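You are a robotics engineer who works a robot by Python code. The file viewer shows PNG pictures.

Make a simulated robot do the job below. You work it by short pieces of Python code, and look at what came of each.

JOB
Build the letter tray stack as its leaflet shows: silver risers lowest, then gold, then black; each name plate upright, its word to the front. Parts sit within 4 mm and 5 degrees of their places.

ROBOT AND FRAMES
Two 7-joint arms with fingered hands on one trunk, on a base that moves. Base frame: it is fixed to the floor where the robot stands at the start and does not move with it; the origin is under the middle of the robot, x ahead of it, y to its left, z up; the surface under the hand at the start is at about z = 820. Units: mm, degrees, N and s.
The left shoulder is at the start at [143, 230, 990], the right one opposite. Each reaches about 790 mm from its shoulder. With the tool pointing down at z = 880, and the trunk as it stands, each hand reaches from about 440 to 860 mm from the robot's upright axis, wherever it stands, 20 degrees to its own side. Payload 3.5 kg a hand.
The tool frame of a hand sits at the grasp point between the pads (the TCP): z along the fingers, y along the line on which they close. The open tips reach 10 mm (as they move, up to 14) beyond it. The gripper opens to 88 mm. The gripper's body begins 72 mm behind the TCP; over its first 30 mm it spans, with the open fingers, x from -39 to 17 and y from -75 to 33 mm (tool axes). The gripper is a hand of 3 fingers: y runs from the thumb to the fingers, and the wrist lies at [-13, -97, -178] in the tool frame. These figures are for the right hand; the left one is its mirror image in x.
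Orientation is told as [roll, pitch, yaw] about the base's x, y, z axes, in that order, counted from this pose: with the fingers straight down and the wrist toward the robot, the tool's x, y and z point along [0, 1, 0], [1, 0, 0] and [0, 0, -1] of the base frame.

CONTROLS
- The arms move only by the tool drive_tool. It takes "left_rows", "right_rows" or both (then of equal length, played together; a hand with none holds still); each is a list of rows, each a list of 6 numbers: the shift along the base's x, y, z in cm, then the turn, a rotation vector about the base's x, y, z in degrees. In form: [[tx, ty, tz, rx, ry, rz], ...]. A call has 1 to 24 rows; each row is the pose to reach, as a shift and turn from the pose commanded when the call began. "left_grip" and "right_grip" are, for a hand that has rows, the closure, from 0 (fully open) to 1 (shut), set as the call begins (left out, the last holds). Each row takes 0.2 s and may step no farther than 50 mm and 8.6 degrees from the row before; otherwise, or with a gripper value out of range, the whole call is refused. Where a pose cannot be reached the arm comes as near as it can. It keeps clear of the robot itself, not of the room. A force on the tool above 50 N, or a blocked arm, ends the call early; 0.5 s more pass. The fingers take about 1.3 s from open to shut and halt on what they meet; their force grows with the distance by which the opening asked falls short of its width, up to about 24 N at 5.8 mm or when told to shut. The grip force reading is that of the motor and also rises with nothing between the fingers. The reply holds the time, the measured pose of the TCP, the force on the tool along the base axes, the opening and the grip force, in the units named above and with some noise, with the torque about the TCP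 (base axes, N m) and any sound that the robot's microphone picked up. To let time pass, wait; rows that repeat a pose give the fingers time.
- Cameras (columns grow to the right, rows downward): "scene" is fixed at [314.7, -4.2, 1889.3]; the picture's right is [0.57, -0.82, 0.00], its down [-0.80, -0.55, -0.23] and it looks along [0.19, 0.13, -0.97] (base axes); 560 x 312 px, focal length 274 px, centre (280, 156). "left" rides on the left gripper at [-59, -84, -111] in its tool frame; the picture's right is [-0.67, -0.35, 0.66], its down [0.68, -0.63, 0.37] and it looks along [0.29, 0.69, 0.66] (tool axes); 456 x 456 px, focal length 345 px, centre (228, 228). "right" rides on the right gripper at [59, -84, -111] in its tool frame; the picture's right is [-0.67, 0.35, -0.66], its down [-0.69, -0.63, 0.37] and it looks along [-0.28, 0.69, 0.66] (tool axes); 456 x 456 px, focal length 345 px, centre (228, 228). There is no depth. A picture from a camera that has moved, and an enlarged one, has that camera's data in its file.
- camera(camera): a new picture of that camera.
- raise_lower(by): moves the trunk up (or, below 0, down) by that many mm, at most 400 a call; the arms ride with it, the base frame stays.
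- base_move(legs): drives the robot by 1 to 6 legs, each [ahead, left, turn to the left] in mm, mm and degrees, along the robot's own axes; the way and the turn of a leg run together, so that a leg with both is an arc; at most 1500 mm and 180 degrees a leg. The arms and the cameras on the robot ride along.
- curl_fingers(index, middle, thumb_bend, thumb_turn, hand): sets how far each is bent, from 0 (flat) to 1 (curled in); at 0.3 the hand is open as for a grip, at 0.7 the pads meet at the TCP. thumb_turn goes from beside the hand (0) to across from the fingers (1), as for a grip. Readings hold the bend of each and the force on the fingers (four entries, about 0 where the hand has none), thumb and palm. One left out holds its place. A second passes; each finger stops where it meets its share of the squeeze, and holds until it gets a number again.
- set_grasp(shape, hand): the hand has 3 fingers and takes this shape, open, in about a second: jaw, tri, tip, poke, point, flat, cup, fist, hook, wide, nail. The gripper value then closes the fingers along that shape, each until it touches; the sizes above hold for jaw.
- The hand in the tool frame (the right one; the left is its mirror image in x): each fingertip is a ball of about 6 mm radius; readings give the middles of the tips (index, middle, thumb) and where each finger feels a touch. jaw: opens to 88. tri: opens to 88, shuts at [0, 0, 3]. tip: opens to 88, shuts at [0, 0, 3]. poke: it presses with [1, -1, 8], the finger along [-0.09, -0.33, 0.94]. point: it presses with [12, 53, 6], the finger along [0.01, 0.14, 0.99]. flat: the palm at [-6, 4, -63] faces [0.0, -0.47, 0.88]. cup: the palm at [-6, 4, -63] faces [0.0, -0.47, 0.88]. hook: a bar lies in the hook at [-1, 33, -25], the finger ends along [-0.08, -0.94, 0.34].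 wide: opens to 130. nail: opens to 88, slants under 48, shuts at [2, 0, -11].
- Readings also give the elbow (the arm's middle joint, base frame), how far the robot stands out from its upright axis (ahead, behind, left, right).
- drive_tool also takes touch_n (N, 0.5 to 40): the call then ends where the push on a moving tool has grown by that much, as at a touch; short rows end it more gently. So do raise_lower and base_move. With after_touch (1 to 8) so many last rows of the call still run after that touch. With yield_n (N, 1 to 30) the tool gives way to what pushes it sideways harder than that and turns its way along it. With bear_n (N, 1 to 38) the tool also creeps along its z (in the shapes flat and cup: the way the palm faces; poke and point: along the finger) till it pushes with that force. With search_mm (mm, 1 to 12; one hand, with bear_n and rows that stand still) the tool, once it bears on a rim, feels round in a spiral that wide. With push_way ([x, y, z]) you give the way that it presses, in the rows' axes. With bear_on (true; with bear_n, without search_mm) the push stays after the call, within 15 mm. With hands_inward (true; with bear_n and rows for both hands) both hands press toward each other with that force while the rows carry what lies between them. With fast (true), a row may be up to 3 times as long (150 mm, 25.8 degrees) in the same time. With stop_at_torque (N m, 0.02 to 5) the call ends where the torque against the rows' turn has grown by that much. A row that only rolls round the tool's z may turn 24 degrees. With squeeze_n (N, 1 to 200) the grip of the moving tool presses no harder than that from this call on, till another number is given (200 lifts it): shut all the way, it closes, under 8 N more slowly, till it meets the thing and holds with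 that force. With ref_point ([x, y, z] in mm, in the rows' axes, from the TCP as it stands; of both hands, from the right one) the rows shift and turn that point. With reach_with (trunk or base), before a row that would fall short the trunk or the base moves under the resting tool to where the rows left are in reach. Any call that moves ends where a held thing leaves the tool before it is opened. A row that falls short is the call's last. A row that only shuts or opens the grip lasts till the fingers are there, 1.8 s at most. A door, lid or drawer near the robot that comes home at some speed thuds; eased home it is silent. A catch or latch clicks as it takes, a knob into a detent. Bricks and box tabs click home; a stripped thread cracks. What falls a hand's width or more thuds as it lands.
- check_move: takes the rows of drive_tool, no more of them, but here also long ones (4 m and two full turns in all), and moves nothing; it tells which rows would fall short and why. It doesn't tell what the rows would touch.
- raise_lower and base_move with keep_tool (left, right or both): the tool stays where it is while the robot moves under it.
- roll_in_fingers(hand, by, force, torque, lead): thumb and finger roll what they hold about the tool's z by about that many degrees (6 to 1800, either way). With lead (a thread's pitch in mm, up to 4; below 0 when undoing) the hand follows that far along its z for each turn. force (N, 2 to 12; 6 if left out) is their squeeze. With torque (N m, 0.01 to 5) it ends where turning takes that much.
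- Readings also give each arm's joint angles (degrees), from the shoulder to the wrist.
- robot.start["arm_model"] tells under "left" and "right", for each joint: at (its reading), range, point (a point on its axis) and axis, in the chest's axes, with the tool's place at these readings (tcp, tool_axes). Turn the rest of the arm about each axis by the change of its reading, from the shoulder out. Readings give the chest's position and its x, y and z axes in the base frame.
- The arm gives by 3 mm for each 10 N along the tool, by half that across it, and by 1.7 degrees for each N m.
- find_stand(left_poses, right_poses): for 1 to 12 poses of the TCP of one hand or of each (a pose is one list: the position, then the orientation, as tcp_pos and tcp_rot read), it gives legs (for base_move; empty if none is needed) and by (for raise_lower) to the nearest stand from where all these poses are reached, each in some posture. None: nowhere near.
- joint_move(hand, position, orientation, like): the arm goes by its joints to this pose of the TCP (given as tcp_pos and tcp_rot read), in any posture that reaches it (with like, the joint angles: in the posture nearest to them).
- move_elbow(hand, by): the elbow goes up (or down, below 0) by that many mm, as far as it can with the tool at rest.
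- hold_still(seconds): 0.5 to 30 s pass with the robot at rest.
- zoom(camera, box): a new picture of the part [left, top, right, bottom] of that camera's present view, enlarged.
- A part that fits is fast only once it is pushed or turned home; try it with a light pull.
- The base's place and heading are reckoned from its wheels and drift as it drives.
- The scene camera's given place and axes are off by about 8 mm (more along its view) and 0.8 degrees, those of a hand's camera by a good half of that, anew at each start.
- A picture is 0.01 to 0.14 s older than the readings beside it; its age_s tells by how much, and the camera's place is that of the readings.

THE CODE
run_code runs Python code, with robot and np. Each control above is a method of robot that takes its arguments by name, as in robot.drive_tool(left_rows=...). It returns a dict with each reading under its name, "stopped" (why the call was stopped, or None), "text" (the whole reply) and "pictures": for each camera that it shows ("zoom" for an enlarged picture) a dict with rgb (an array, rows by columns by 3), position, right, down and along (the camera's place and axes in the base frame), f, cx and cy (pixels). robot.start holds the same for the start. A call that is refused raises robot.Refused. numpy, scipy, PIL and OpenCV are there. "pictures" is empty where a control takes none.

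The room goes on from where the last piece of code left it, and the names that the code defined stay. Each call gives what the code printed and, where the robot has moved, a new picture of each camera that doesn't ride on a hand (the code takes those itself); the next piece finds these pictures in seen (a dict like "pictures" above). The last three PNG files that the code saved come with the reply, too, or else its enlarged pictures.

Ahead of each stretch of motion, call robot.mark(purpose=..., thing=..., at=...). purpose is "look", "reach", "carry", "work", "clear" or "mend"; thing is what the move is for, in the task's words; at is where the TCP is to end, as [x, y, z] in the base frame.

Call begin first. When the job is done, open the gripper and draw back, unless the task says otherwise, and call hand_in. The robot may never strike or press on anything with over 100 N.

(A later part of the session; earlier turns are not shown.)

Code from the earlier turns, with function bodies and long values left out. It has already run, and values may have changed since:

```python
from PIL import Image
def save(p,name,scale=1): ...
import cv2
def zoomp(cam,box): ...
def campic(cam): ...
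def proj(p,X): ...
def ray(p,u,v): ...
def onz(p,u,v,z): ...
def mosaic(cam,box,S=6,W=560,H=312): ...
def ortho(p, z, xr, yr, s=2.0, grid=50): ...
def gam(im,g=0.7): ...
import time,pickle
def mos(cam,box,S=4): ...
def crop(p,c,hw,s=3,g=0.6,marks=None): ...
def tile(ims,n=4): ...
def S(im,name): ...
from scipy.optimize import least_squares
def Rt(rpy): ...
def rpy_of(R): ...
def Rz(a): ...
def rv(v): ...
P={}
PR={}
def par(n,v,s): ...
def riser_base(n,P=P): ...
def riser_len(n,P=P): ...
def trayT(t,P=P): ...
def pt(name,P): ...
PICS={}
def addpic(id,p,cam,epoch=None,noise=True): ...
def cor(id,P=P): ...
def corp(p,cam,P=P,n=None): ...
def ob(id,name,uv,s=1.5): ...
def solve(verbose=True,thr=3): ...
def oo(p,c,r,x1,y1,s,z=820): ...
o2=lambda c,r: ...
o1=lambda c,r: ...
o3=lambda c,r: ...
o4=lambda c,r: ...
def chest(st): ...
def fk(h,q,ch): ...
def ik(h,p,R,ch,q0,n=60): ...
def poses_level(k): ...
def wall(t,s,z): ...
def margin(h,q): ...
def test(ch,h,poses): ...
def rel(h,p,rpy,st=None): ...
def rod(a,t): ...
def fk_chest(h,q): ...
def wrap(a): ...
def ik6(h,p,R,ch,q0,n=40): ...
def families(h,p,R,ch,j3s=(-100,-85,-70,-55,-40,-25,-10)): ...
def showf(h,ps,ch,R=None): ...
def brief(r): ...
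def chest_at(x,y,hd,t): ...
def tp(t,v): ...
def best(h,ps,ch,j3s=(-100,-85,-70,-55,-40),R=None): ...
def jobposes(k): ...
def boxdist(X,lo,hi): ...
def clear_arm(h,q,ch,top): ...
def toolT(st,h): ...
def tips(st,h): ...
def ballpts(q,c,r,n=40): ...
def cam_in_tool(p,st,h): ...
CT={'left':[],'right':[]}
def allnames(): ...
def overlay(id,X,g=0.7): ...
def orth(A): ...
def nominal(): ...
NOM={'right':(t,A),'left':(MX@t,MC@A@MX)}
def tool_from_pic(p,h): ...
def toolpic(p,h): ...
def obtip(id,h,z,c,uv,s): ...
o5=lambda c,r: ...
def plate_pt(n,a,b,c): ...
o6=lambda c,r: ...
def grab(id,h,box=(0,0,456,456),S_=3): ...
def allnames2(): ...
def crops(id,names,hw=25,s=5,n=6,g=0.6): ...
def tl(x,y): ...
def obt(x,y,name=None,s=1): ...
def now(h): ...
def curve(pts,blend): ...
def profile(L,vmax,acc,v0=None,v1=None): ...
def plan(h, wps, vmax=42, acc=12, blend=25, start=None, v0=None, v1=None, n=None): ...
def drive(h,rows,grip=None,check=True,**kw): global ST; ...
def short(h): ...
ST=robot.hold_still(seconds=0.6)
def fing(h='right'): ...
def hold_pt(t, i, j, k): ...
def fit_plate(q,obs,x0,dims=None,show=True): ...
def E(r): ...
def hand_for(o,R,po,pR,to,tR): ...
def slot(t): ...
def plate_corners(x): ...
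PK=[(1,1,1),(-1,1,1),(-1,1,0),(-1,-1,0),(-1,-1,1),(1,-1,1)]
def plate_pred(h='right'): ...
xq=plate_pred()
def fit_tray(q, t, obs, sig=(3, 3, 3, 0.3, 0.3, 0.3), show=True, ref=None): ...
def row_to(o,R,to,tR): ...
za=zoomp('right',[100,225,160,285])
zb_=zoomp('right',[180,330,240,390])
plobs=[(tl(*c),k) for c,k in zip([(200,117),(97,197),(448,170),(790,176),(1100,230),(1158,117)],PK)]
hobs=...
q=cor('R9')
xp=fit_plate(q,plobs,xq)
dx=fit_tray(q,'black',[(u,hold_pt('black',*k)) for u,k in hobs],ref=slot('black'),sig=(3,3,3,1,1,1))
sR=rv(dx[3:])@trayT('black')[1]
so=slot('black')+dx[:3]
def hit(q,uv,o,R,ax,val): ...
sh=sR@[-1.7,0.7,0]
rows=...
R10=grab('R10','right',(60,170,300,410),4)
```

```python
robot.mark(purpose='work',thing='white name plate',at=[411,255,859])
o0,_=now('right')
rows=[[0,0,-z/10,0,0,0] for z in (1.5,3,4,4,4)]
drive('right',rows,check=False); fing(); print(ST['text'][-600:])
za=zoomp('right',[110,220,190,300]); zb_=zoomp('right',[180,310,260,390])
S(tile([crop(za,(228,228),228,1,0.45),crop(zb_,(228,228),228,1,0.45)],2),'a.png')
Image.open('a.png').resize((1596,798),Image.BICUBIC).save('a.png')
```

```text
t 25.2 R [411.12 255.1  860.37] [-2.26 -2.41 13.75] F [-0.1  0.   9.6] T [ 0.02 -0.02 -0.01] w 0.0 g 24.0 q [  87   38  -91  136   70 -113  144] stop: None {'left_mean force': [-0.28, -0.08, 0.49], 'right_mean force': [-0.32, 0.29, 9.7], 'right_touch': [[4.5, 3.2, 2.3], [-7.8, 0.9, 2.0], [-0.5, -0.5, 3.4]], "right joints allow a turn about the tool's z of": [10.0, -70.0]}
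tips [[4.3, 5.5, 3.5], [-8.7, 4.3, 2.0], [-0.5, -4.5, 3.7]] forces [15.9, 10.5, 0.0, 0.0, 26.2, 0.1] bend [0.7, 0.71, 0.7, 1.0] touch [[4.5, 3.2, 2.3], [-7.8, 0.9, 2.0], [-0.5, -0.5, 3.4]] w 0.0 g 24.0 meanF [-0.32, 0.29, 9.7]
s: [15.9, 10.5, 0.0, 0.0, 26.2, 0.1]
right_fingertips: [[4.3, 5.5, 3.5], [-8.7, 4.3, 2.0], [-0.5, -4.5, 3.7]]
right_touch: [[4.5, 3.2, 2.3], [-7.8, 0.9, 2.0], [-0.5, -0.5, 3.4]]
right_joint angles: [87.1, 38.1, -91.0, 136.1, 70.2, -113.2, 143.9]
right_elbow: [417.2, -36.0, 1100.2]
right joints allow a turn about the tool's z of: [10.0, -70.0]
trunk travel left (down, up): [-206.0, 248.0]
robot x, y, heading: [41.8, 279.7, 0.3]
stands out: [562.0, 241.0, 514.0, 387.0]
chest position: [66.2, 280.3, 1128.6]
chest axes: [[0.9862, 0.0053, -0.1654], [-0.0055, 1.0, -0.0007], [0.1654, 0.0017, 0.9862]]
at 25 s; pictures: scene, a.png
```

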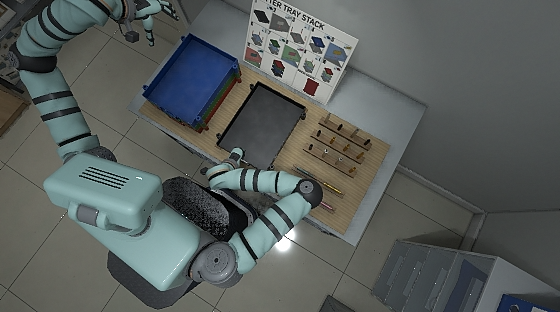

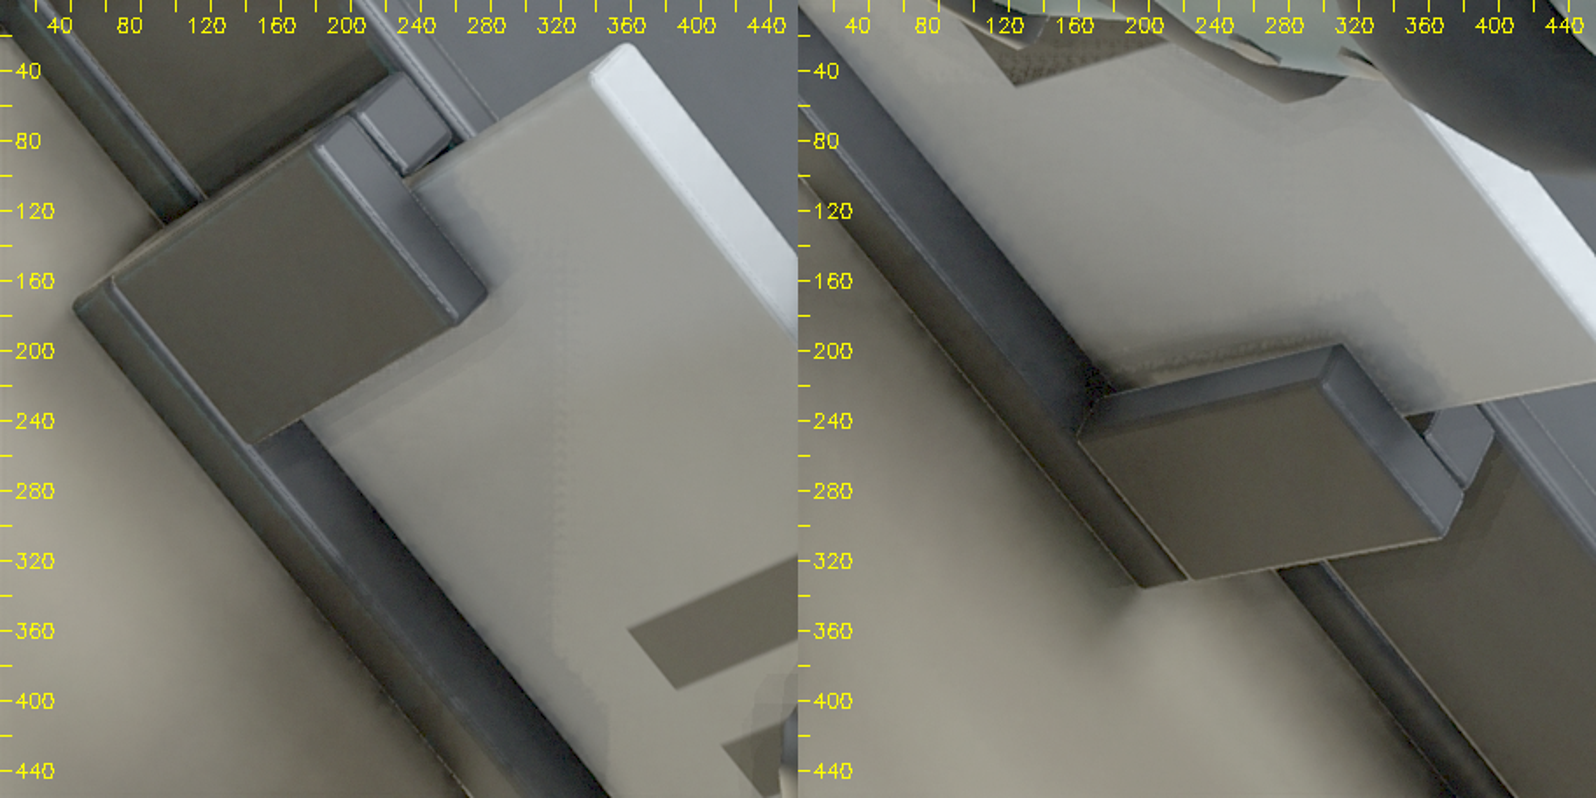

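```python
rows=[[0,0,z/10,0,0,0] for z in (3,5,6,6,6)]
drive('right',rows,check=False); fing()
za=zoomp('right',[110,220,190,300]); zb_=zoomp('right',[180,310,260,390])
S(tile([crop(za,(228,228),228,1,0.45),crop(zb_,(228,228),228,1,0.45)],2),'a.png')
```

```text
t 26.4 R [410.67 255.25 862.43] [-2.43 -2.34 13.64] F [1.2 0.6 0.1] T [-0.02 -0.03 -0.05] w 0.0 g 24.2 q [  88   38  -91  137   71 -114  144] stop: None {'left_mean force': [-0.13, -0.23, 0.18], 'right_mean force': [1.45, 0.61, -0.82], 'right_touch': [[4.1, 4.4, 3.3], [-8.1, 2.0, 1.5], [-0.4, -1.5, 2.5]], "right joints allow a turn about the tool's z of": [10.0, -70.0]}
tips [[4.3, 5.5, 3.5], [-7.8, 5.3, 1.6], [-0.8, -3.6, 3.1]] forces [15.7, 10.3, 0.0, 0.0, 24.8, 0.0] bend [0.7, 0.71, 0.7, 1.0] touch [[4.1, 4.4, 3.3], [-8.1, 2.0, 1.5], [-0.4, -1.5, 2.5]] w 0.0 g 24.2 meanF [1.45, 0.61, -0.82]
at 27 s; pictures: scene, a.png
```

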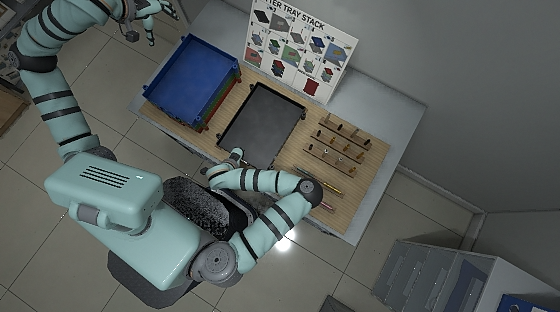

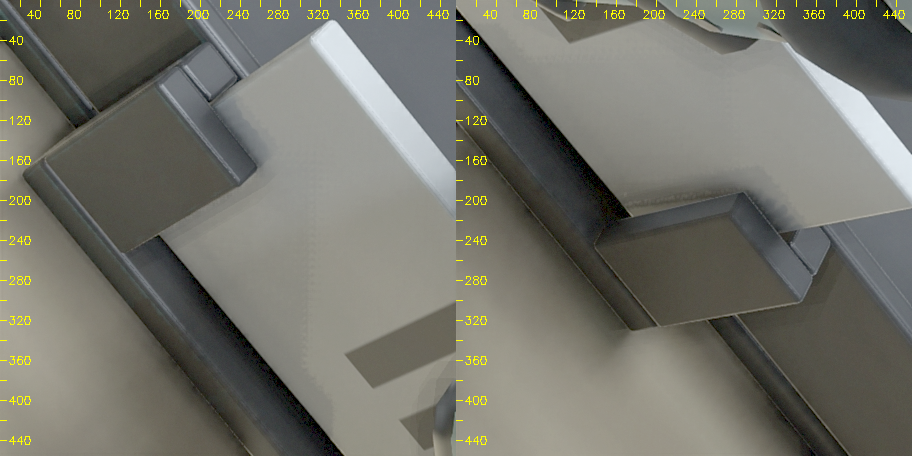

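```python
import re,ast
def cmd_pose(h,n=14):
    rng=np.random.default_rng(1); A=[];b=[]
    for k in range(n):
        sh=rng.uniform(-.5,.5,3)
        w=np.array([[0,0,0],[170,0,0],[0,170,0],[0,0,170]][k%4],float)+rng.uniform(-3,3,3)
        t=robot.check_move(**{h+'_rows':[[*(sh/10),*w]]})['text']
        T=np.array(ast.literal_eval(re.search(r'\(base frame\): (\[\[.*\]\])',t).group(1)))
        for i in range(3):
            a=np.zeros((3,12)); a[:,:3]=np.eye(3); a[:,3+3*i:6+3*i]=rv(w); A.append(a); b.append(T[i]-sh)
    x,res,_,_=np.linalg.lstsq(np.vstack(A),np.concatenate(b),rcond=None)
    return x[:3],x[3:].reshape(3,3),np.sqrt(res/len(np.concatenate(b)))
t0=time.time()
for h in('right','left'):
    p,v,r=cmd_pose(h); o,R=now(h); print(h,p,r,'cam-derived',o,'\n',v@R,ST[h+'_fingertips'])
print(time.time()-t0)
print(robot.check_move(right_rows=[[0,0,0,0,0,0]]).keys())
```

```text
right [410.   254.78 863.4 ] [0.28] cam-derived [410.67 255.25 862.43] 
 [[ 6.02  6.03  3.07]
 [-5.88  5.13  2.15]
 [ 1.02 -4.06  3.1 ]] [[4.3, 5.5, 3.5], [-7.8, 5.3, 1.6], [-0.8, -3.6, 3.1]]
left [ 540.38  534.49 1266.3 ] [0.27] cam-derived [ 541.34  536.14 1265.83] 
 [[ -5.04  48.97   1.83]
 [  9.01  49.9    2.76]
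 [  0.12 -50.06   1.1 ]] [[-4.8, 48.7, 2.2], [8.9, 49.7, 2.9], [-0.6, -50.1, 1.8]]
15.750332117080688
dict_keys(['stopped', 'text', 'every row is in reach', 'right fingertips at the last pose, as now bent (base frame)', 'pictures'])
at 27 s; pictures: scene
```

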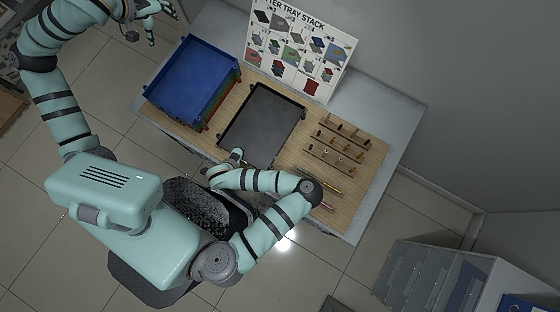

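```python
for k in P:
    if k.startswith('n_'): PR[k]=(PR[k][0],np.array([.7,.7,.7,.15,.15,.15]))
for u,k in hobs: ob('R9',hold_pt('black',*k),u,2)
for k in ('R5','R8','R10','R7'): P.pop('n_'+k,None); PR.pop('n_'+k,None); PICS.pop(k)
solve(); print(nominal()[0],NOM['right'][0],np.round(nominal()[1]-NOM['right'][1],4))
OFF={'right':np.array([0.8,0,-0.7]),'left':np.array([0.8,0.5,-0.5])}
CMD={'right':[np.array([410.0,254.78,863.4]),Rt([-2.4,-2.4,13.66])],'left':[np.array([540.38,534.49,1266.3]),Rt([0,0,0.4])]}
def est(h): return CMD[h][0]+OFF[h],CMD[h][1]
def plan2(h,wps,**k): return plan(h,wps,start=est(h),**k)
def drive(h,rows,grip=None,check=True,**kw):
    global ST
    if check:
        t=robot.check_move(**{h+'_rows':rows})['text']
        if 'every row is in reach' not in t: print('NOT MOVED:',t); raise RuntimeError('short')
    a={h+'_rows':rows}
    if grip is not None: a[h+'_grip']=grip
    ST=robot.drive_tool(**a,**kw); upd(h,rows,kw); short(h); return ST
def upd(h,rows,kw):
    r=np.array(rows[-1],float); CMD[h]=[CMD[h][0]+10*r[:3],rv(r[3:])@CMD[h][1]]
    if ST['stopped'] or any(k in kw for k in('bear_n','search_mm','yield_n')):
        CMD[h][0]=cmd_pose(h,8)[0]
def short(h):
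    r=ST; p=campic(h); o,R=tool_from_pic(p,h); CT[h].append(cam_in_tool(p,r,h))
    print('t',r['clock'],h[0].upper(),'cam',o,rpy_of(R),'cmd',CMD[h][0],rpy_of(CMD[h][1]),'F',np.array(r[h+'_contact_force']),'T',np.array(r[h+'_ft_torque']),'w',r[h+'_gripper_width'],'g',r[h+'_grasp_force'],'q',np.round(r[h+'_joint angles']).astype(int),'el',np.round(r[h+'_elbow']))
    if r['stopped']: print('  STOP:',r['stopped'])
    ex={k:r[k] for k in r if k not in robot.start and 'joints allow' not in k and 'touch' not in k[-6:] and 'stopped in' not in k and 'mean force' not in k}
    if ex: print('  ',ex)
for n in('C2','C3','A1','A3'): print(n,riser_base(n))
for a in(1,-1):
    for b in(1,-1): print(a,b,pt(('sock','black',a,b),P))
```

```text
cam_scene [ 10.08   0.04 -17.59  -0.41  -0.51  -0.32] +- [2.01 1.75 1.76 0.08 0.1  0.12]
cam_left [ 1.87  3.23  1.21 -0.14 -0.01  0.32] +- [0.75 0.85 1.62 0.18 0.14 0.12]
cam_right [ 4.44  2.04 -3.83  0.44 -0.1   0.07] +- [0.66 0.68 1.55 0.12 0.1  0.1 ]
zb [828.27] +- [1.44]
rack [679.51 -32.45   4.08] +- [1.51 0.93 0.14]
rackp [64.74 59.83] +- [0.15 0.13]
rackd [ 14.76 114.63  17.12] +- [0.09 0.23 0.26]
rl [80.72 62.82 44.81] +- [0.33 0.35 0.33]
pin [15.49] +- [0.25]
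black [573.22 265.16   4.11  -0.    -0.     0.  ] +- [1.42 0.63 0.13 0.01 0.   0.  ]
blue [555.47 584.28   4.09  79.39   0.     0.  ] +- [1.75 0.85 0.14 0.77 0.   0.  ]
tray [157.27 114.98  39.08 124.88 124.37] +- [0.35 0.28 0.46 0.27 0.28]
bc [ 810.11 -207.57] +- [1.93 1.4 ]
lf [808.28 103.26 823.46] +- [1.95 1.06 1.71]
lf2 [ 957.87  113.44 1083.38] +- [2.41 1.29 1.7 ]
lf3 [775.15 515.63 830.19] +- [4.65 4.37 7.67]
ep0 [1.26 0.37 0.01] +- [0.92 1.32 0.11]
tipoff [0.51 0.07 0.14] +- [0.52 0.58 0.59]
teal [516.22  15.77   4.13] +- [1.38 0.77 0.19]
yellow [ 524.76 -103.51    3.87] +- [1.46 0.98 0.44]
white [446.51  10.8    4.07] +- [1.3  0.78 0.18]
pink [ 454.86 -108.54    3.9 ] +- [1.4  0.97 0.42]
plate [34.77 30.86  1.46] +- [0.1  0.53 0.04]
hold [ 3.85  2.83 35.73 39.51 29.25 21.56  3.8 ] +- [0.11 0.09 0.18 0.19 0.15 0.21 0.28]
rms 0.5130899123029926
[  59.31  -84.13 -110.44] [  59.1  -84.3 -110.8] [[ 0.  0.  0.]
 [-0.  0. -0.]
 [ 0.  0.  0.]]
C2 [612.8   -7.22 845.39]
C3 [617.06 -66.9  845.39]
A1 [737.7   61.68 845.39]
A3 [746.22 -57.69 845.39]
1 1 [688.87 398.15 867.36]
1 -1 [706.69 150.04 867.36]
-1 1 [439.75 380.27 867.36]
-1 -1 [457.56 132.16 867.36]
at 27 s; pictures: none, as the robot has not moved
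```

```python
robot.mark(purpose='clear',thing='white name plate',at=[411,255,890])
drive('right',[[0,0,-0.15,0,0,0]]*3,grip=0.6,check=False); fing()
YAW=4.1
def riser_grasp(n,depth,yaw=YAW):
    return riser_base(n)+[0,0,riser_len(n)-depth+3]-Rt([0,0,yaw])@np.array([-1,0.5,0])
g=riser_grasp('C2',14); o,R=est('right')
robot.mark(purpose='reach',thing='silver riser',at=g.tolist())
rows=plan2('right',[(o+[0,0,45],None),([g[0]-25,g[1]+35,975],[0,0,YAW]),([g[0],g[1],965],None),(g,None)],vmax=42,acc=10,blend=[25,50,20]); print(len(rows))
drive('right',rows); fing()
R11=grab('R11','right',(60,100,400,440),4)
S(overlay('R11',[pt(n,P) for n in allnames2()]),'r.png')
Z=mos('scene',[215,130,285,190],6); addpic('Z7',Z,'scene'); S(gam(ortho(cor('Z7'),860,(390,440),(190,320),8,grid=10),0.6),'o1.png')
```

```text
t 27.6 R cam [409.92 256.29 862.01] [-2.26 -2.26 13.72] cmd [410.   254.78 861.9 ] [-2.4  -2.4  13.66] F [-0.3  0.1 -1. ] T [-0.02  0.    0.  ] w 25.6 g 0.1 q [  87   38  -91  136   71 -113  144] el [ 420.  -35. 1097.]
tips [[5.4, 22.4, 2.8], [-6.3, 18.8, 3.0], [0.3, -20.0, 2.8]] forces [0.0, 0.0, 0.0, 0.1, 0.0, 0.1] bend [0.56, 0.58, 0.6, 1.0] touch None w 25.6 g 0.1 meanF [0.51, -0.18, 0.54]
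14
t 31.3 R cam [611.81  -6.48 914.05] [ 0.02 -0.11  4.42] cmd [611.43  -6.26 915.8 ] [ 0.  -0.   4.1] F [ 1.3 -0.6  0.1] T [-0.02  0.01  0.  ] w 34.5 g 0.0 q [ 76  79 -71 107  78 -62  70] el [ 293. -206. 1151.]
tips [[4.6, 22.7, 3.7], [-8.5, 23.0, 3.0], [0.1, -24.9, 2.6]] forces [0.0, 0.0, 0.1, 0.0, 0.0, 0.0] bend [0.54, 0.55, 0.55, 1.0] touch None w 34.5 g 0.0 meanF None
R11 tcp from cam [611.81  -6.48 914.05] [ 0.02 -0.11  4.42]
at 31 s; pictures: scene, r.png, o1.png
```

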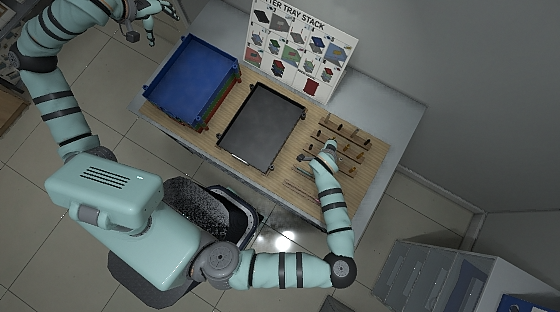

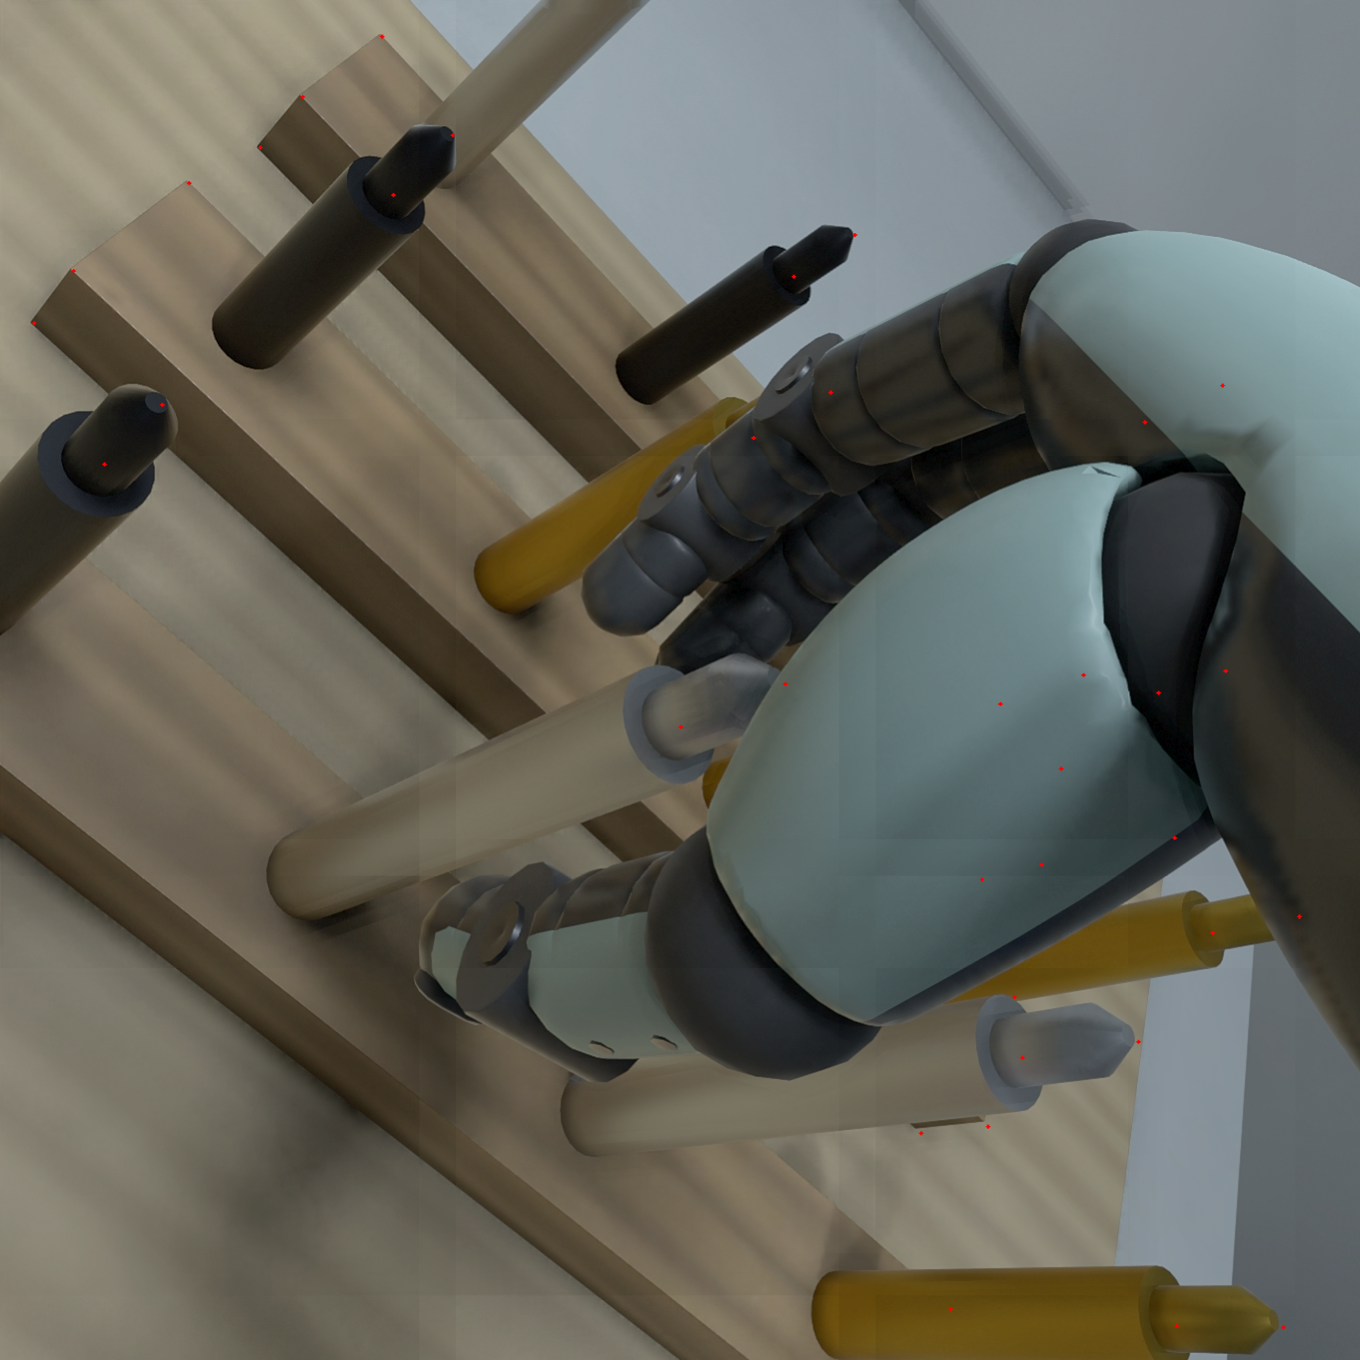

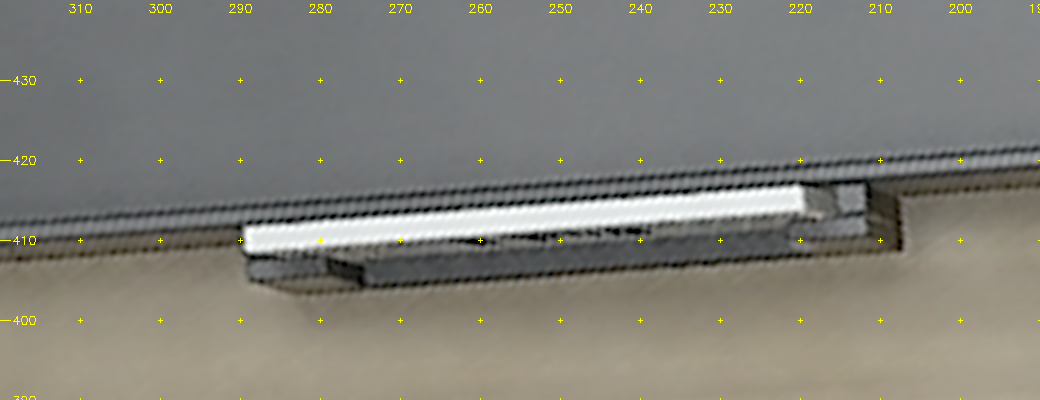

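```python
for nm,c in [(('rk','A',1,1,1),(381,35)),(('rk','A',-1,1,1),(300,96)),(('rk','A',-1,1,0),(257,147)),(('rk','B',1,1,1),(186,182)),(('rk','B',-1,1,1),(71,270)),(('rk','B',-1,1,0),(31,322)),(('tip','B1'),(447,133)),(('tip','A2'),(851,233)),(('tip','C1'),(155,402)),(('tip','C3'),(1131,1040)),(('tip','C4'),(1276,1324)),(('sh','C1'),(96,464)),(('sh','C2'),(672,724)),(('sh','B1'),(386,195))]: ob('R11',nm,c,2)
solve(False); print(P['n_R11'],P['cam_right'],P['rl'],P['pin'])
o,R=now('right'); q=cor('R11'); 
oc=o+np.array([R11['right'],R11['down'],R11['along']]).T@P['n_R11'][:3]
g=riser_grasp('C2',24); print(g,oc)
d=(g-oc)/10
rows=[[*(d*f),0,0,0] for f in(0.5,0.9,1,1,1,1,1,1,1,1)]
drive('right',rows,grip=1.0,squeeze_n=14); fing()
R12=grab('R12','right',(100,220,300,380),6); S(gam(R12['rgb'],0.6),'r.png')
```

```text
rms 0.5134422282833704
[ 0.29  0.02 -0.08 -0.01  0.01 -0.01] [ 4.68  2.07 -3.96  0.44 -0.16  0.03] [80.54 62.6  44.55] [15.71]
[612.2   -5.86 904.71] [611.86  -6.67 914.28]
t 33.4 R cam [612.65  -5.52 905.15] [ 0.07 -0.15  4.39] cmd [611.77  -5.45 906.23] [ 0.  -0.   4.1] F [ 0.4  0.4 -0.2] T [-0.02 -0.03 -0.03] w 7.4 g 13.6 q [ 75  79 -72 107  76 -61  71] el [ 293. -208. 1147.]
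tips [[5.8, 7.1, 1.4], [-9.8, 11.4, 3.1], [0.4, -5.9, 0.7]] forces [7.6, 8.5, 0.0, 0.0, 10.1, 0.0] bend [0.7, 0.66, 0.68, 1.0] touch [[1.5, 4.9, 2.2], [-8.1, 9.4, 2.8], [-0.6, -2.1, 1.2]] w 7.4 g 13.6 meanF [-0.19, 0.45, 0.21]
R12 tcp from cam [612.65  -5.52 905.15] [ 0.07 -0.15  4.39]
at 33 s; pictures: scene, r.png
```

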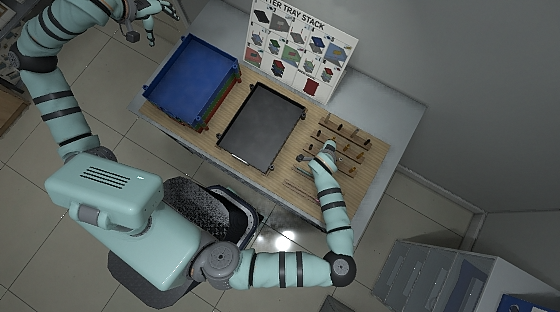

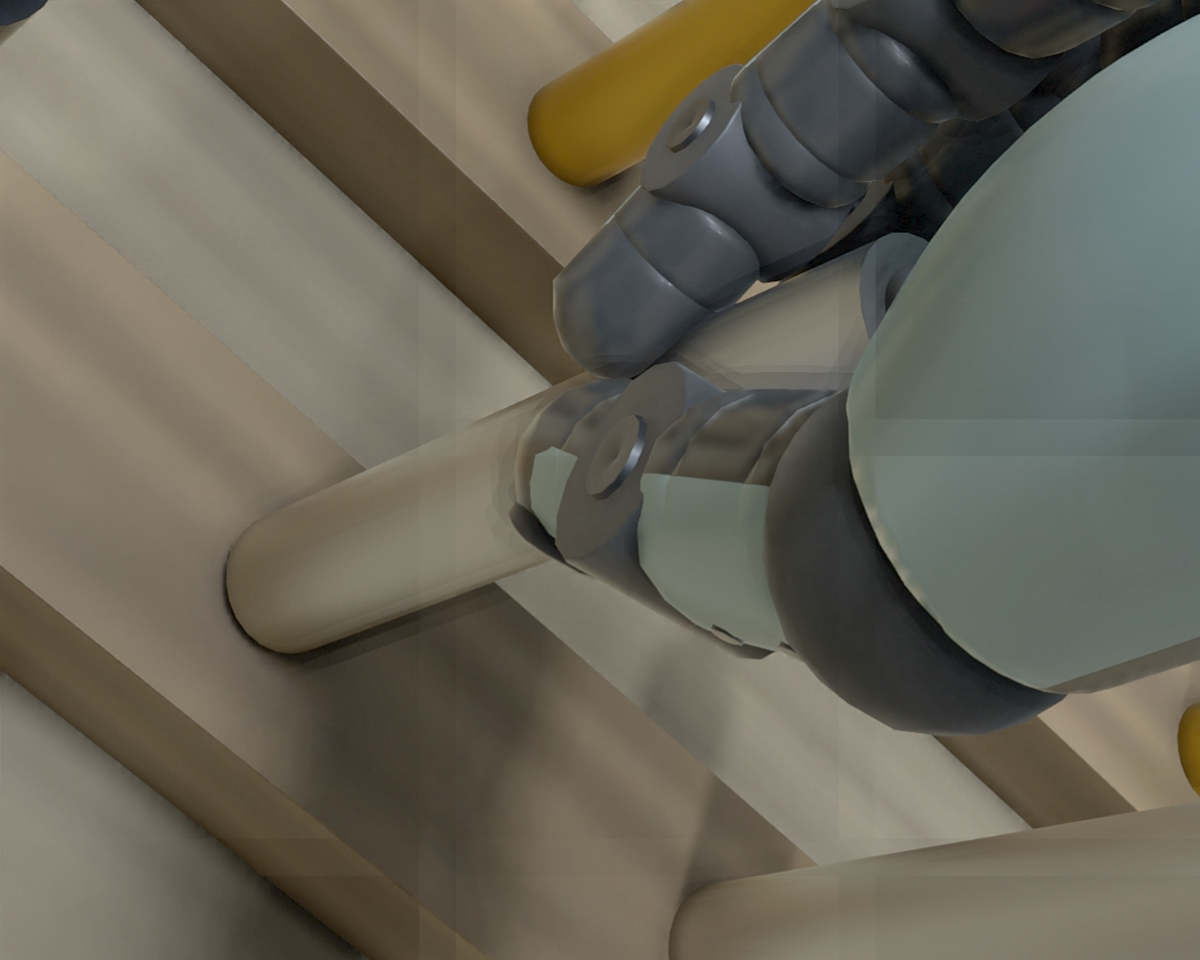

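```python
o,R=est('right')
sk=pt(('sock','black',1,1),P)
hov=sk+[0,0,9]+(o-(riser_base('C2')-[0,0,15.7]))-[1.5,-2,0]; print(hov)
robot.mark(purpose='carry',thing='silver riser',at=(hov-[0,0,25]).tolist())
rows=plan2('right',[(o+[0,0,88],None),([hov[0],hov[1],990],None),(hov,None)],vmax=42,acc=9,blend=[35,28],v0=6); print(len(rows))
drive('right',rows); fing()
R13=grab('R13','right',(60,220,300,400),6); S(overlay('R13',[sk],0.6),'r.png')
```

```text
[686.8  401.92 952.2 ]
17
t 37.9 R cam [687.07 402.68 953.22] [ 0.09 -0.14  4.43] cmd [686.   401.93 952.9 ] [ 0.  -0.   4.1] F [ 0.2 -0.1 -0.7] T [ 0.   -0.01 -0.02] w 6.2 g 14.0 q [103   6 -76  43  82 -79  84] el [ 410.  150. 1144.]
tips [[5.3, 2.9, 0.7], [-9.2, 10.9, 3.3], [1.4, -5.4, 0.8]] forces [3.6, 12.3, 0.0, 0.0, 11.2, 0.0] bend [0.72, 0.66, 0.69, 1.0] touch [[1.6, 2.7, 1.5], [-8.2, 9.3, 3.2], [-1.3, -2.1, 1.5]] w 6.2 g 14.0 meanF None
R13 tcp from cam [687.07 402.68 953.22] [ 0.09 -0.14  4.43]
at 38 s; pictures: scene, r.png
```

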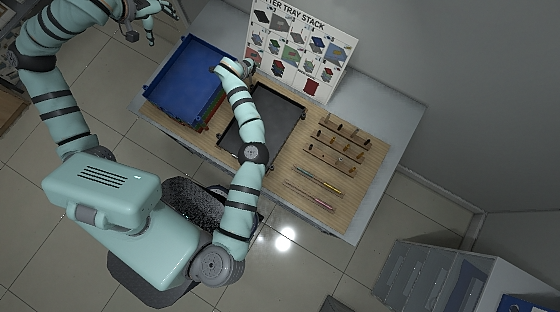

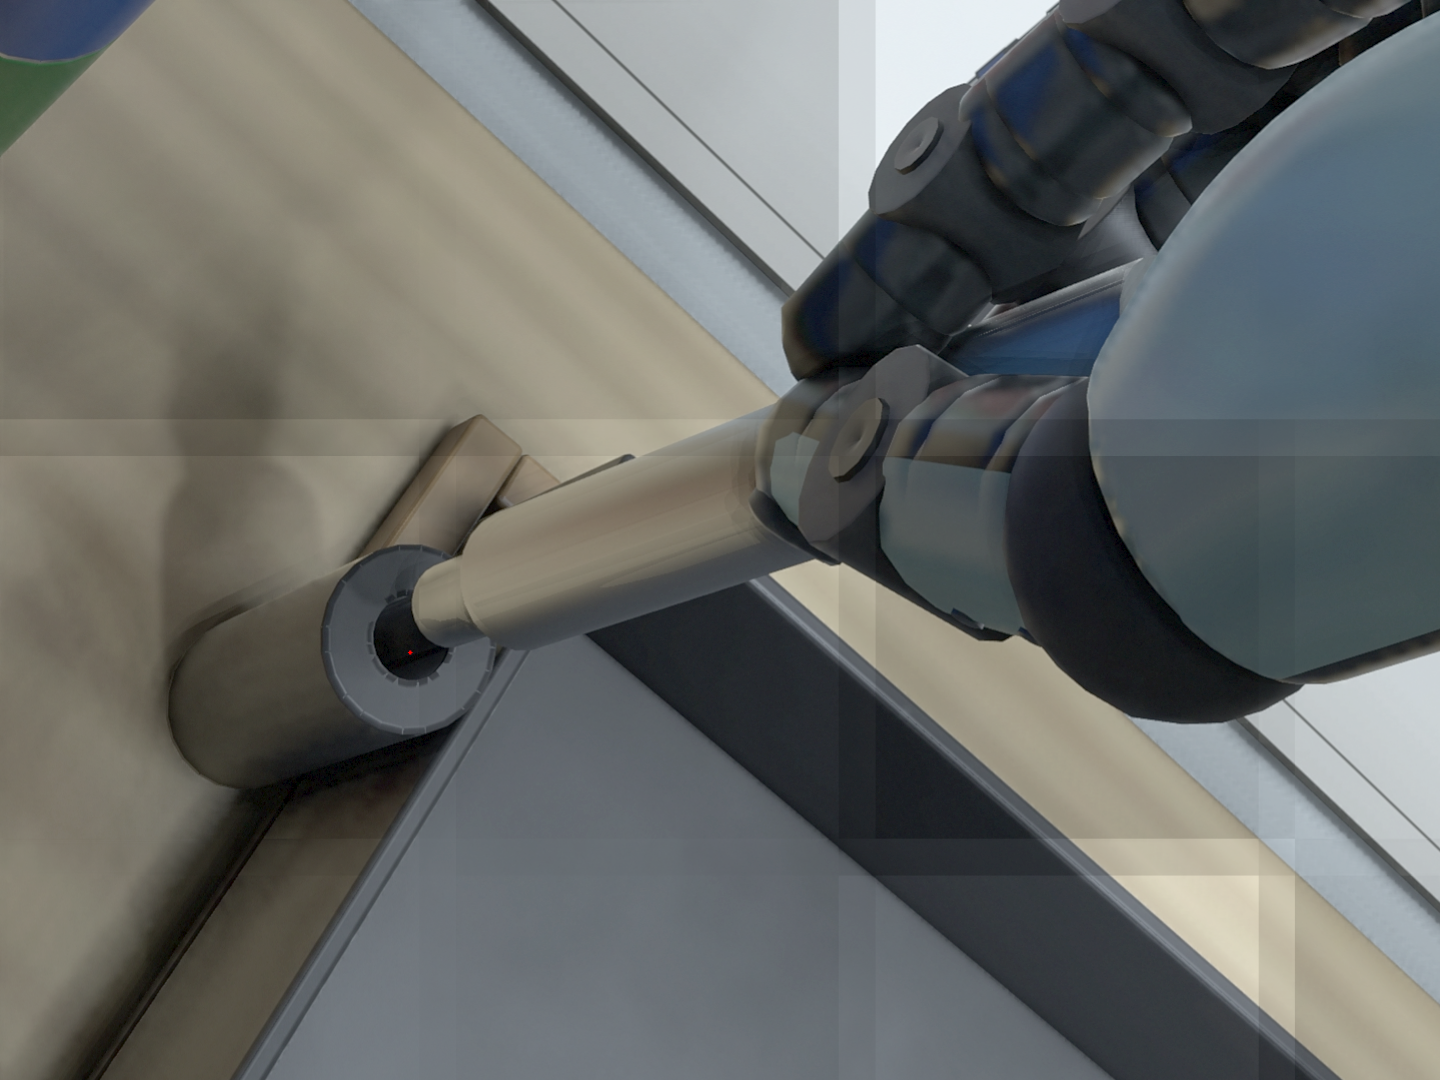

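```python
from scipy.ndimage import map_coordinates, gaussian_filter
def prep(q):
    if 'f32' not in q: q['f32']=np.stack([gaussian_filter(np.sqrt(q['rgb'][...,c].astype(np.float32)),1.0) for c in range(3)],0)
    return q['f32']
def edges(q,U,Nn,rng,along=2):
    I=prep(q); t=np.arange(-rng-1,rng+1.01,0.5); T=np.stack([-Nn[:,1],Nn[:,0]],1)
    pr=0
    for a in range(-along,along+1):
        X=U[:,None,:]+Nn[:,None,:]*t[None,:,None]+T[:,None,:]*a
        pr=pr+np.stack([map_coordinates(I[c],[X[...,1]-.5,X[...,0]-.5],order=1,mode='nearest') for c in range(3)],-1)
    g=np.linalg.norm(pr[:,2:]-pr[:,:-2],axis=-1)/(2*along+1); tt=t[1:-1]
    k=np.clip(np.argmax(g*(1-0.35*(tt/rng)**2),1),1,len(tt)-2); i=np.arange(len(U))
    a,b,c=g[i,k-1],g[i,k],g[i,k+1]; d=np.clip(0.5*(a-c)/np.minimum(a-2*b+c,-1e-6),-1,1)
    return U+Nn*(tt[k]+0.5*d)[:,None],b
def frame(cam,c,ax):
    v=cam-c; v=v-ax*(v@ax); D=np.linalg.norm(v); e1=v/D; return e1,np.cross(ax,e1),D
def line_pts(q,c,ax,r,s,side):
    e1,e2,D=frame(q['position'],c,ax); ca=r/D; n=e1*ca+side*e2*np.sqrt(1-ca*ca)
    X=c+np.outer(s,ax)+r*n; return X,np.tile(ax,(len(s),1))
def arc_pts(q,c,ax,r,ang):
    e1,e2,D=frame(q['position'],c,ax); a=np.radians(ang)[:,None]
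    return c+r*(e1*np.cos(a)+e2*np.sin(a)),-e1*np.sin(a)+e2*np.cos(a)
def img_pts(q,parts):
    X=np.vstack([p[0] for p in parts]); T=np.vstack([p[1] for p in parts])
    U=proj(q,X); d=proj(q,X+0.05*T)-U; d/=np.linalg.norm(d,axis=1)[:,None]
    return U,np.stack([-d[:,1],d[:,0]],1)
def fit_edges(q,model,x0,prior,ranges=(25,12,6,3,2),sig=1.0,gmin=0.08):
    x=np.array(x0,float); H,W=q['rgb'].shape[:2]
    for rng in ranges:
        U,Nn=img_pts(q,model(x)); Ed,g=edges(q,U,Nn,rng)
        w=(g>gmin)*((U[:,0]>3)&(U[:,0]<W-3)&(U[:,1]>3)&(U[:,1]<H-3))*1.0
        def f(x):
            U,Nn=img_pts(q,model(x)); return np.r_[w*((U-Ed)*Nn).sum(1)/sig,prior(x)]
        n=len(U); fs=max(rng/6,0.7)
        def fr(x):
            r=f(x); r[:n]=np.sign(r[:n])*fs*np.sqrt(np.log1p((r[:n]/fs)**2)); return r
        s=least_squares(fr,x); x=s.x
    r=f(x)[:n]*sig
    return x,dict(U=img_pts(q,model(x))[0],E=Ed,w=w,med=np.median(np.abs(r[w>0])),inl=np.mean((np.abs(r)<1.2)&(w>0)),sd=np.sqrt(np.diag(np.linalg.inv(s.jac.T@s.jac+1e-9*np.eye(len(x))))))
def draw(q,infos,g=0.6,pad=60,s=2):
    U=np.vstack([i['U'] for i in infos]); H,W=q['rgb'].shape[:2]
    l,t=np.maximum(U.min(0)-pad,0).astype(int); r,b=np.minimum(U.max(0)+pad,[W,H]).astype(int)
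    im=cv2.resize(gam(q['rgb'][t:b,l:r],g),None,fx=s,fy=s,interpolation=cv2.INTER_CUBIC)
    for u,v in (U-[l,t])*s-.5: cv2.circle(im,(int(u*16),int(v*16)),20,(255,0,0),-1,cv2.LINE_AA,4)
    return im
def axis(a,b): v=np.array([np.tan(np.radians(a)),np.tan(np.radians(b)),1]); return v/np.linalg.norm(v)
# radius of a riser from the rack view
q=cor('R11'); c0=riser_base('C2')
def m_rack(x):
    c=x[:3]; ax=axis(0,0)
    return [line_pts(q,c,ax,x[3],np.linspace(3,76,25),1),line_pts(q,c,ax,x[3],np.linspace(3,76,25),-1),arc_pts(q,c,ax,x[3],np.linspace(-75,75,15)),arc_pts(q,c+ax*x[4],ax,x[3],np.linspace(-80,80,15)),line_pts(q,c,ax,x[5],np.linspace(82,89,6),1),line_pts(q,c,ax,x[5],np.linspace(82,86,4),-1)]
x,i1=fit_edges(q,m_rack,[*c0,6.2,80.5,4],lambda x:(x[:3]-c0)/[.7,.7,.3],ranges=(12,6,3,2)); print(x-np.r_[c0,0,0,0],i1['med'],i1['inl'],i1['sd'])
im1=draw(q,[i1])
q=cor('R13')
def m_sock(x,q): return [arc_pts(q,x[:3],axis(0,0),x[3],np.linspace(-120,120,40)),arc_pts(q,x[:3],axis(0,0),x[4],np.linspace(-100,100,24))]
x,i2=fit_edges(q,lambda x:m_sock(x,q),[*sk,9.4,4.3],lambda x:(x[:3]-sk)/[1.5,1.5,.7],ranges=(18,10,6,3,2)); print(x-np.r_[sk,0,0],i2['med'],i2['inl'],i2['sd'])
S(tile([im1,draw(q,[i2])],1),'c.png')
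```

```text
[ 0.51 -0.03  0.05  6.47 79.86  4.  ] 0.20339331520201903 0.9111111111111111 [0.16 0.08 0.29 0.02 0.15 0.04]
[1.24 0.82 0.08 9.51 4.19] 0.3203459804311248 0.8125 [0.32 0.18 0.68 0.04 0.04]
at 38 s; pictures: c.png
```

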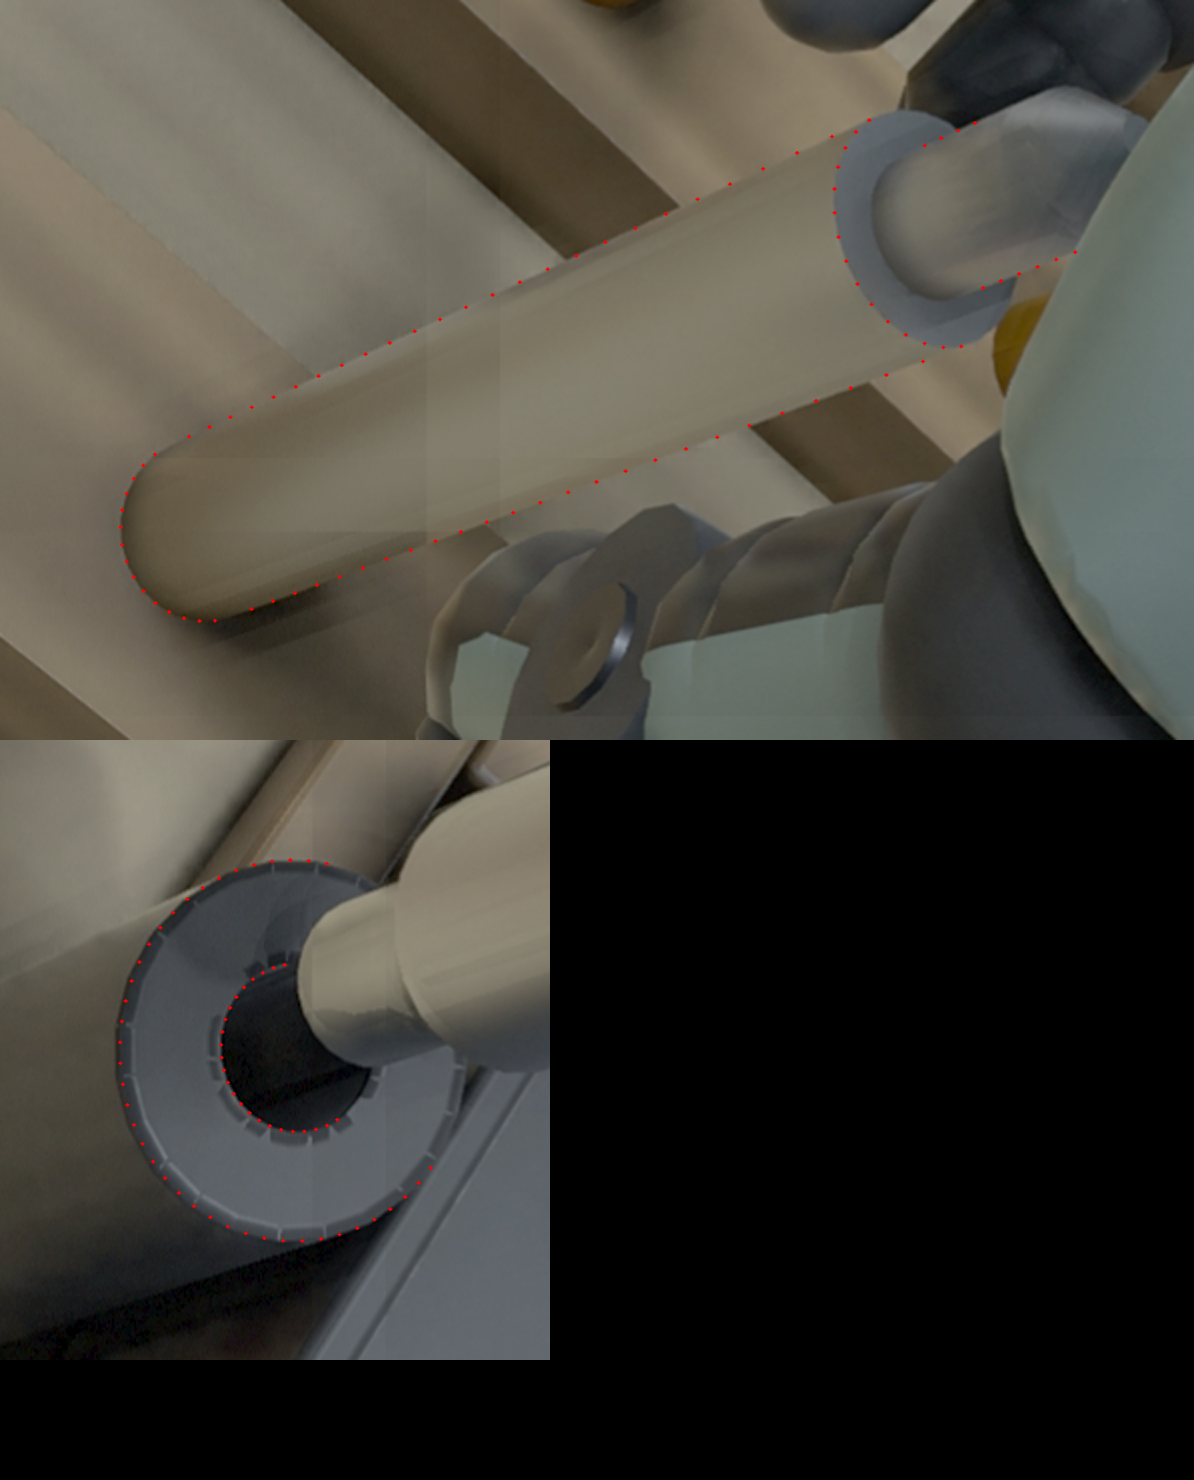

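```python
RB,RP,PL_=6.47,4.0,11.0
def toolc(id,h='right'):
    # tool pose that goes with the corrected picture
    e=PICS[id]; p=e['p']; n=P.get('n_'+id,np.zeros(6)); A=np.array([p['right'],p['down'],p['along']]).T
    q=dict(p); q['position']=p['position']+A@n[:3]; q['right'],q['down'],q['along']=(A@rv(n[3:])).T
    return tool_from_pic(q,h)
def fit_riser(id,below,x0=None,h='right',gp=(-3,2),vis=24,sz=0.7,ranges=(30,16,8,4,2),top=None):
    q=cor(id); o,R=toolc(id,h)
    def model(x):
        c=x[:3]; ax=axis(x[3],x[4]); L=max(below-vis,6)
        parts=[line_pts(q,c,ax,RB,np.linspace(1,L,18),1),line_pts(q,c,ax,RB,np.linspace(1,L,18),-1),arc_pts(q,c,ax,RB,np.r_[np.linspace(-85,-50,5),np.linspace(50,85,5)]),
               line_pts(q,c,ax,RP,np.linspace(-x[5]+.5,-8.5,4),1),line_pts(q,c,ax,RP,np.linspace(-x[5]+.5,-8.5,4),-1),arc_pts(q,c-ax*x[5],ax,RP,np.linspace(-80,80,12))]
        if top is not None: parts+=[line_pts(q,c,ax,RB,below+np.linspace(*top,6),-1)]
        return parts
    def prior(x):
        c=(x[:3]-o)@R; ax=axis(x[3],x[4])@R; g=c+ax*(2.5-c[2])/ax[2]
        return np.r_[(np.linalg.norm(c-g)+2.5-below)/sz,(g[:2]-gp)/1.5,x[3:5]/6,(x[5]-PL_)/0.3]
    if x0 is None: x0=[*(o+R@[gp[0],gp[1],below]),0,0,PL_]
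    x,i=fit_edges(q,model,x0,prior,ranges=ranges)
    print('riser shoulder',x[:3],'tilt(x,y)',x[3:5],'pin',round(x[5],2),'| in tool',(x[:3]-o)@R,'prior',prior(x)[:3],'med %.2f inl %.2f'%(i['med'],i['inl']),'sd',i['sd'][:5])
    return x,i
def fit_sock(id,c0,sz=0.7,ranges=(20,10,6,3,2),ang=120,ang2=100):
    q=cor(id)
    m=lambda x:[arc_pts(q,x[:3],axis(0,0),9.5,np.linspace(-ang,ang,40)),arc_pts(q,x[:3],axis(0,0),4.2,np.linspace(-ang2,ang2,24))]
    x,i=fit_edges(q,m,c0,lambda x:(x[:3]-c0)/[2,2,sz],ranges=ranges)
    print('socket',x,'shift',x-c0,'med %.2f inl %.2f'%(i['med'],i['inl']),'sd',i['sd']); return x,i
xr,i1=fit_riser('R13',59.8); xs,i2=fit_sock('R13',sk)
print('tip - hole',xr[:3]-16*axis(*xr[3:5])-xs)
S(draw(cor('R13'),[i1,i2]),'c.png')
```

```text
riser shoulder [688.12 401.72 893.67] tilt(x,y) [ 3.19 -3.63] pin 11.3 | in tool [-1.13  0.83 59.55] prior [-0.07 -1.26  1.24] med 0.24 inl 0.91 sd [0.22 0.12 0.47 0.62 0.36]
socket [689.69 399.41 867.33] shift [1.19 0.85 0.19] med 0.33 inl 0.80 sd [0.19 0.11 0.44]
tip - hole [-2.45  3.33 10.4 ]
at 38 s; pictures: c.png
```

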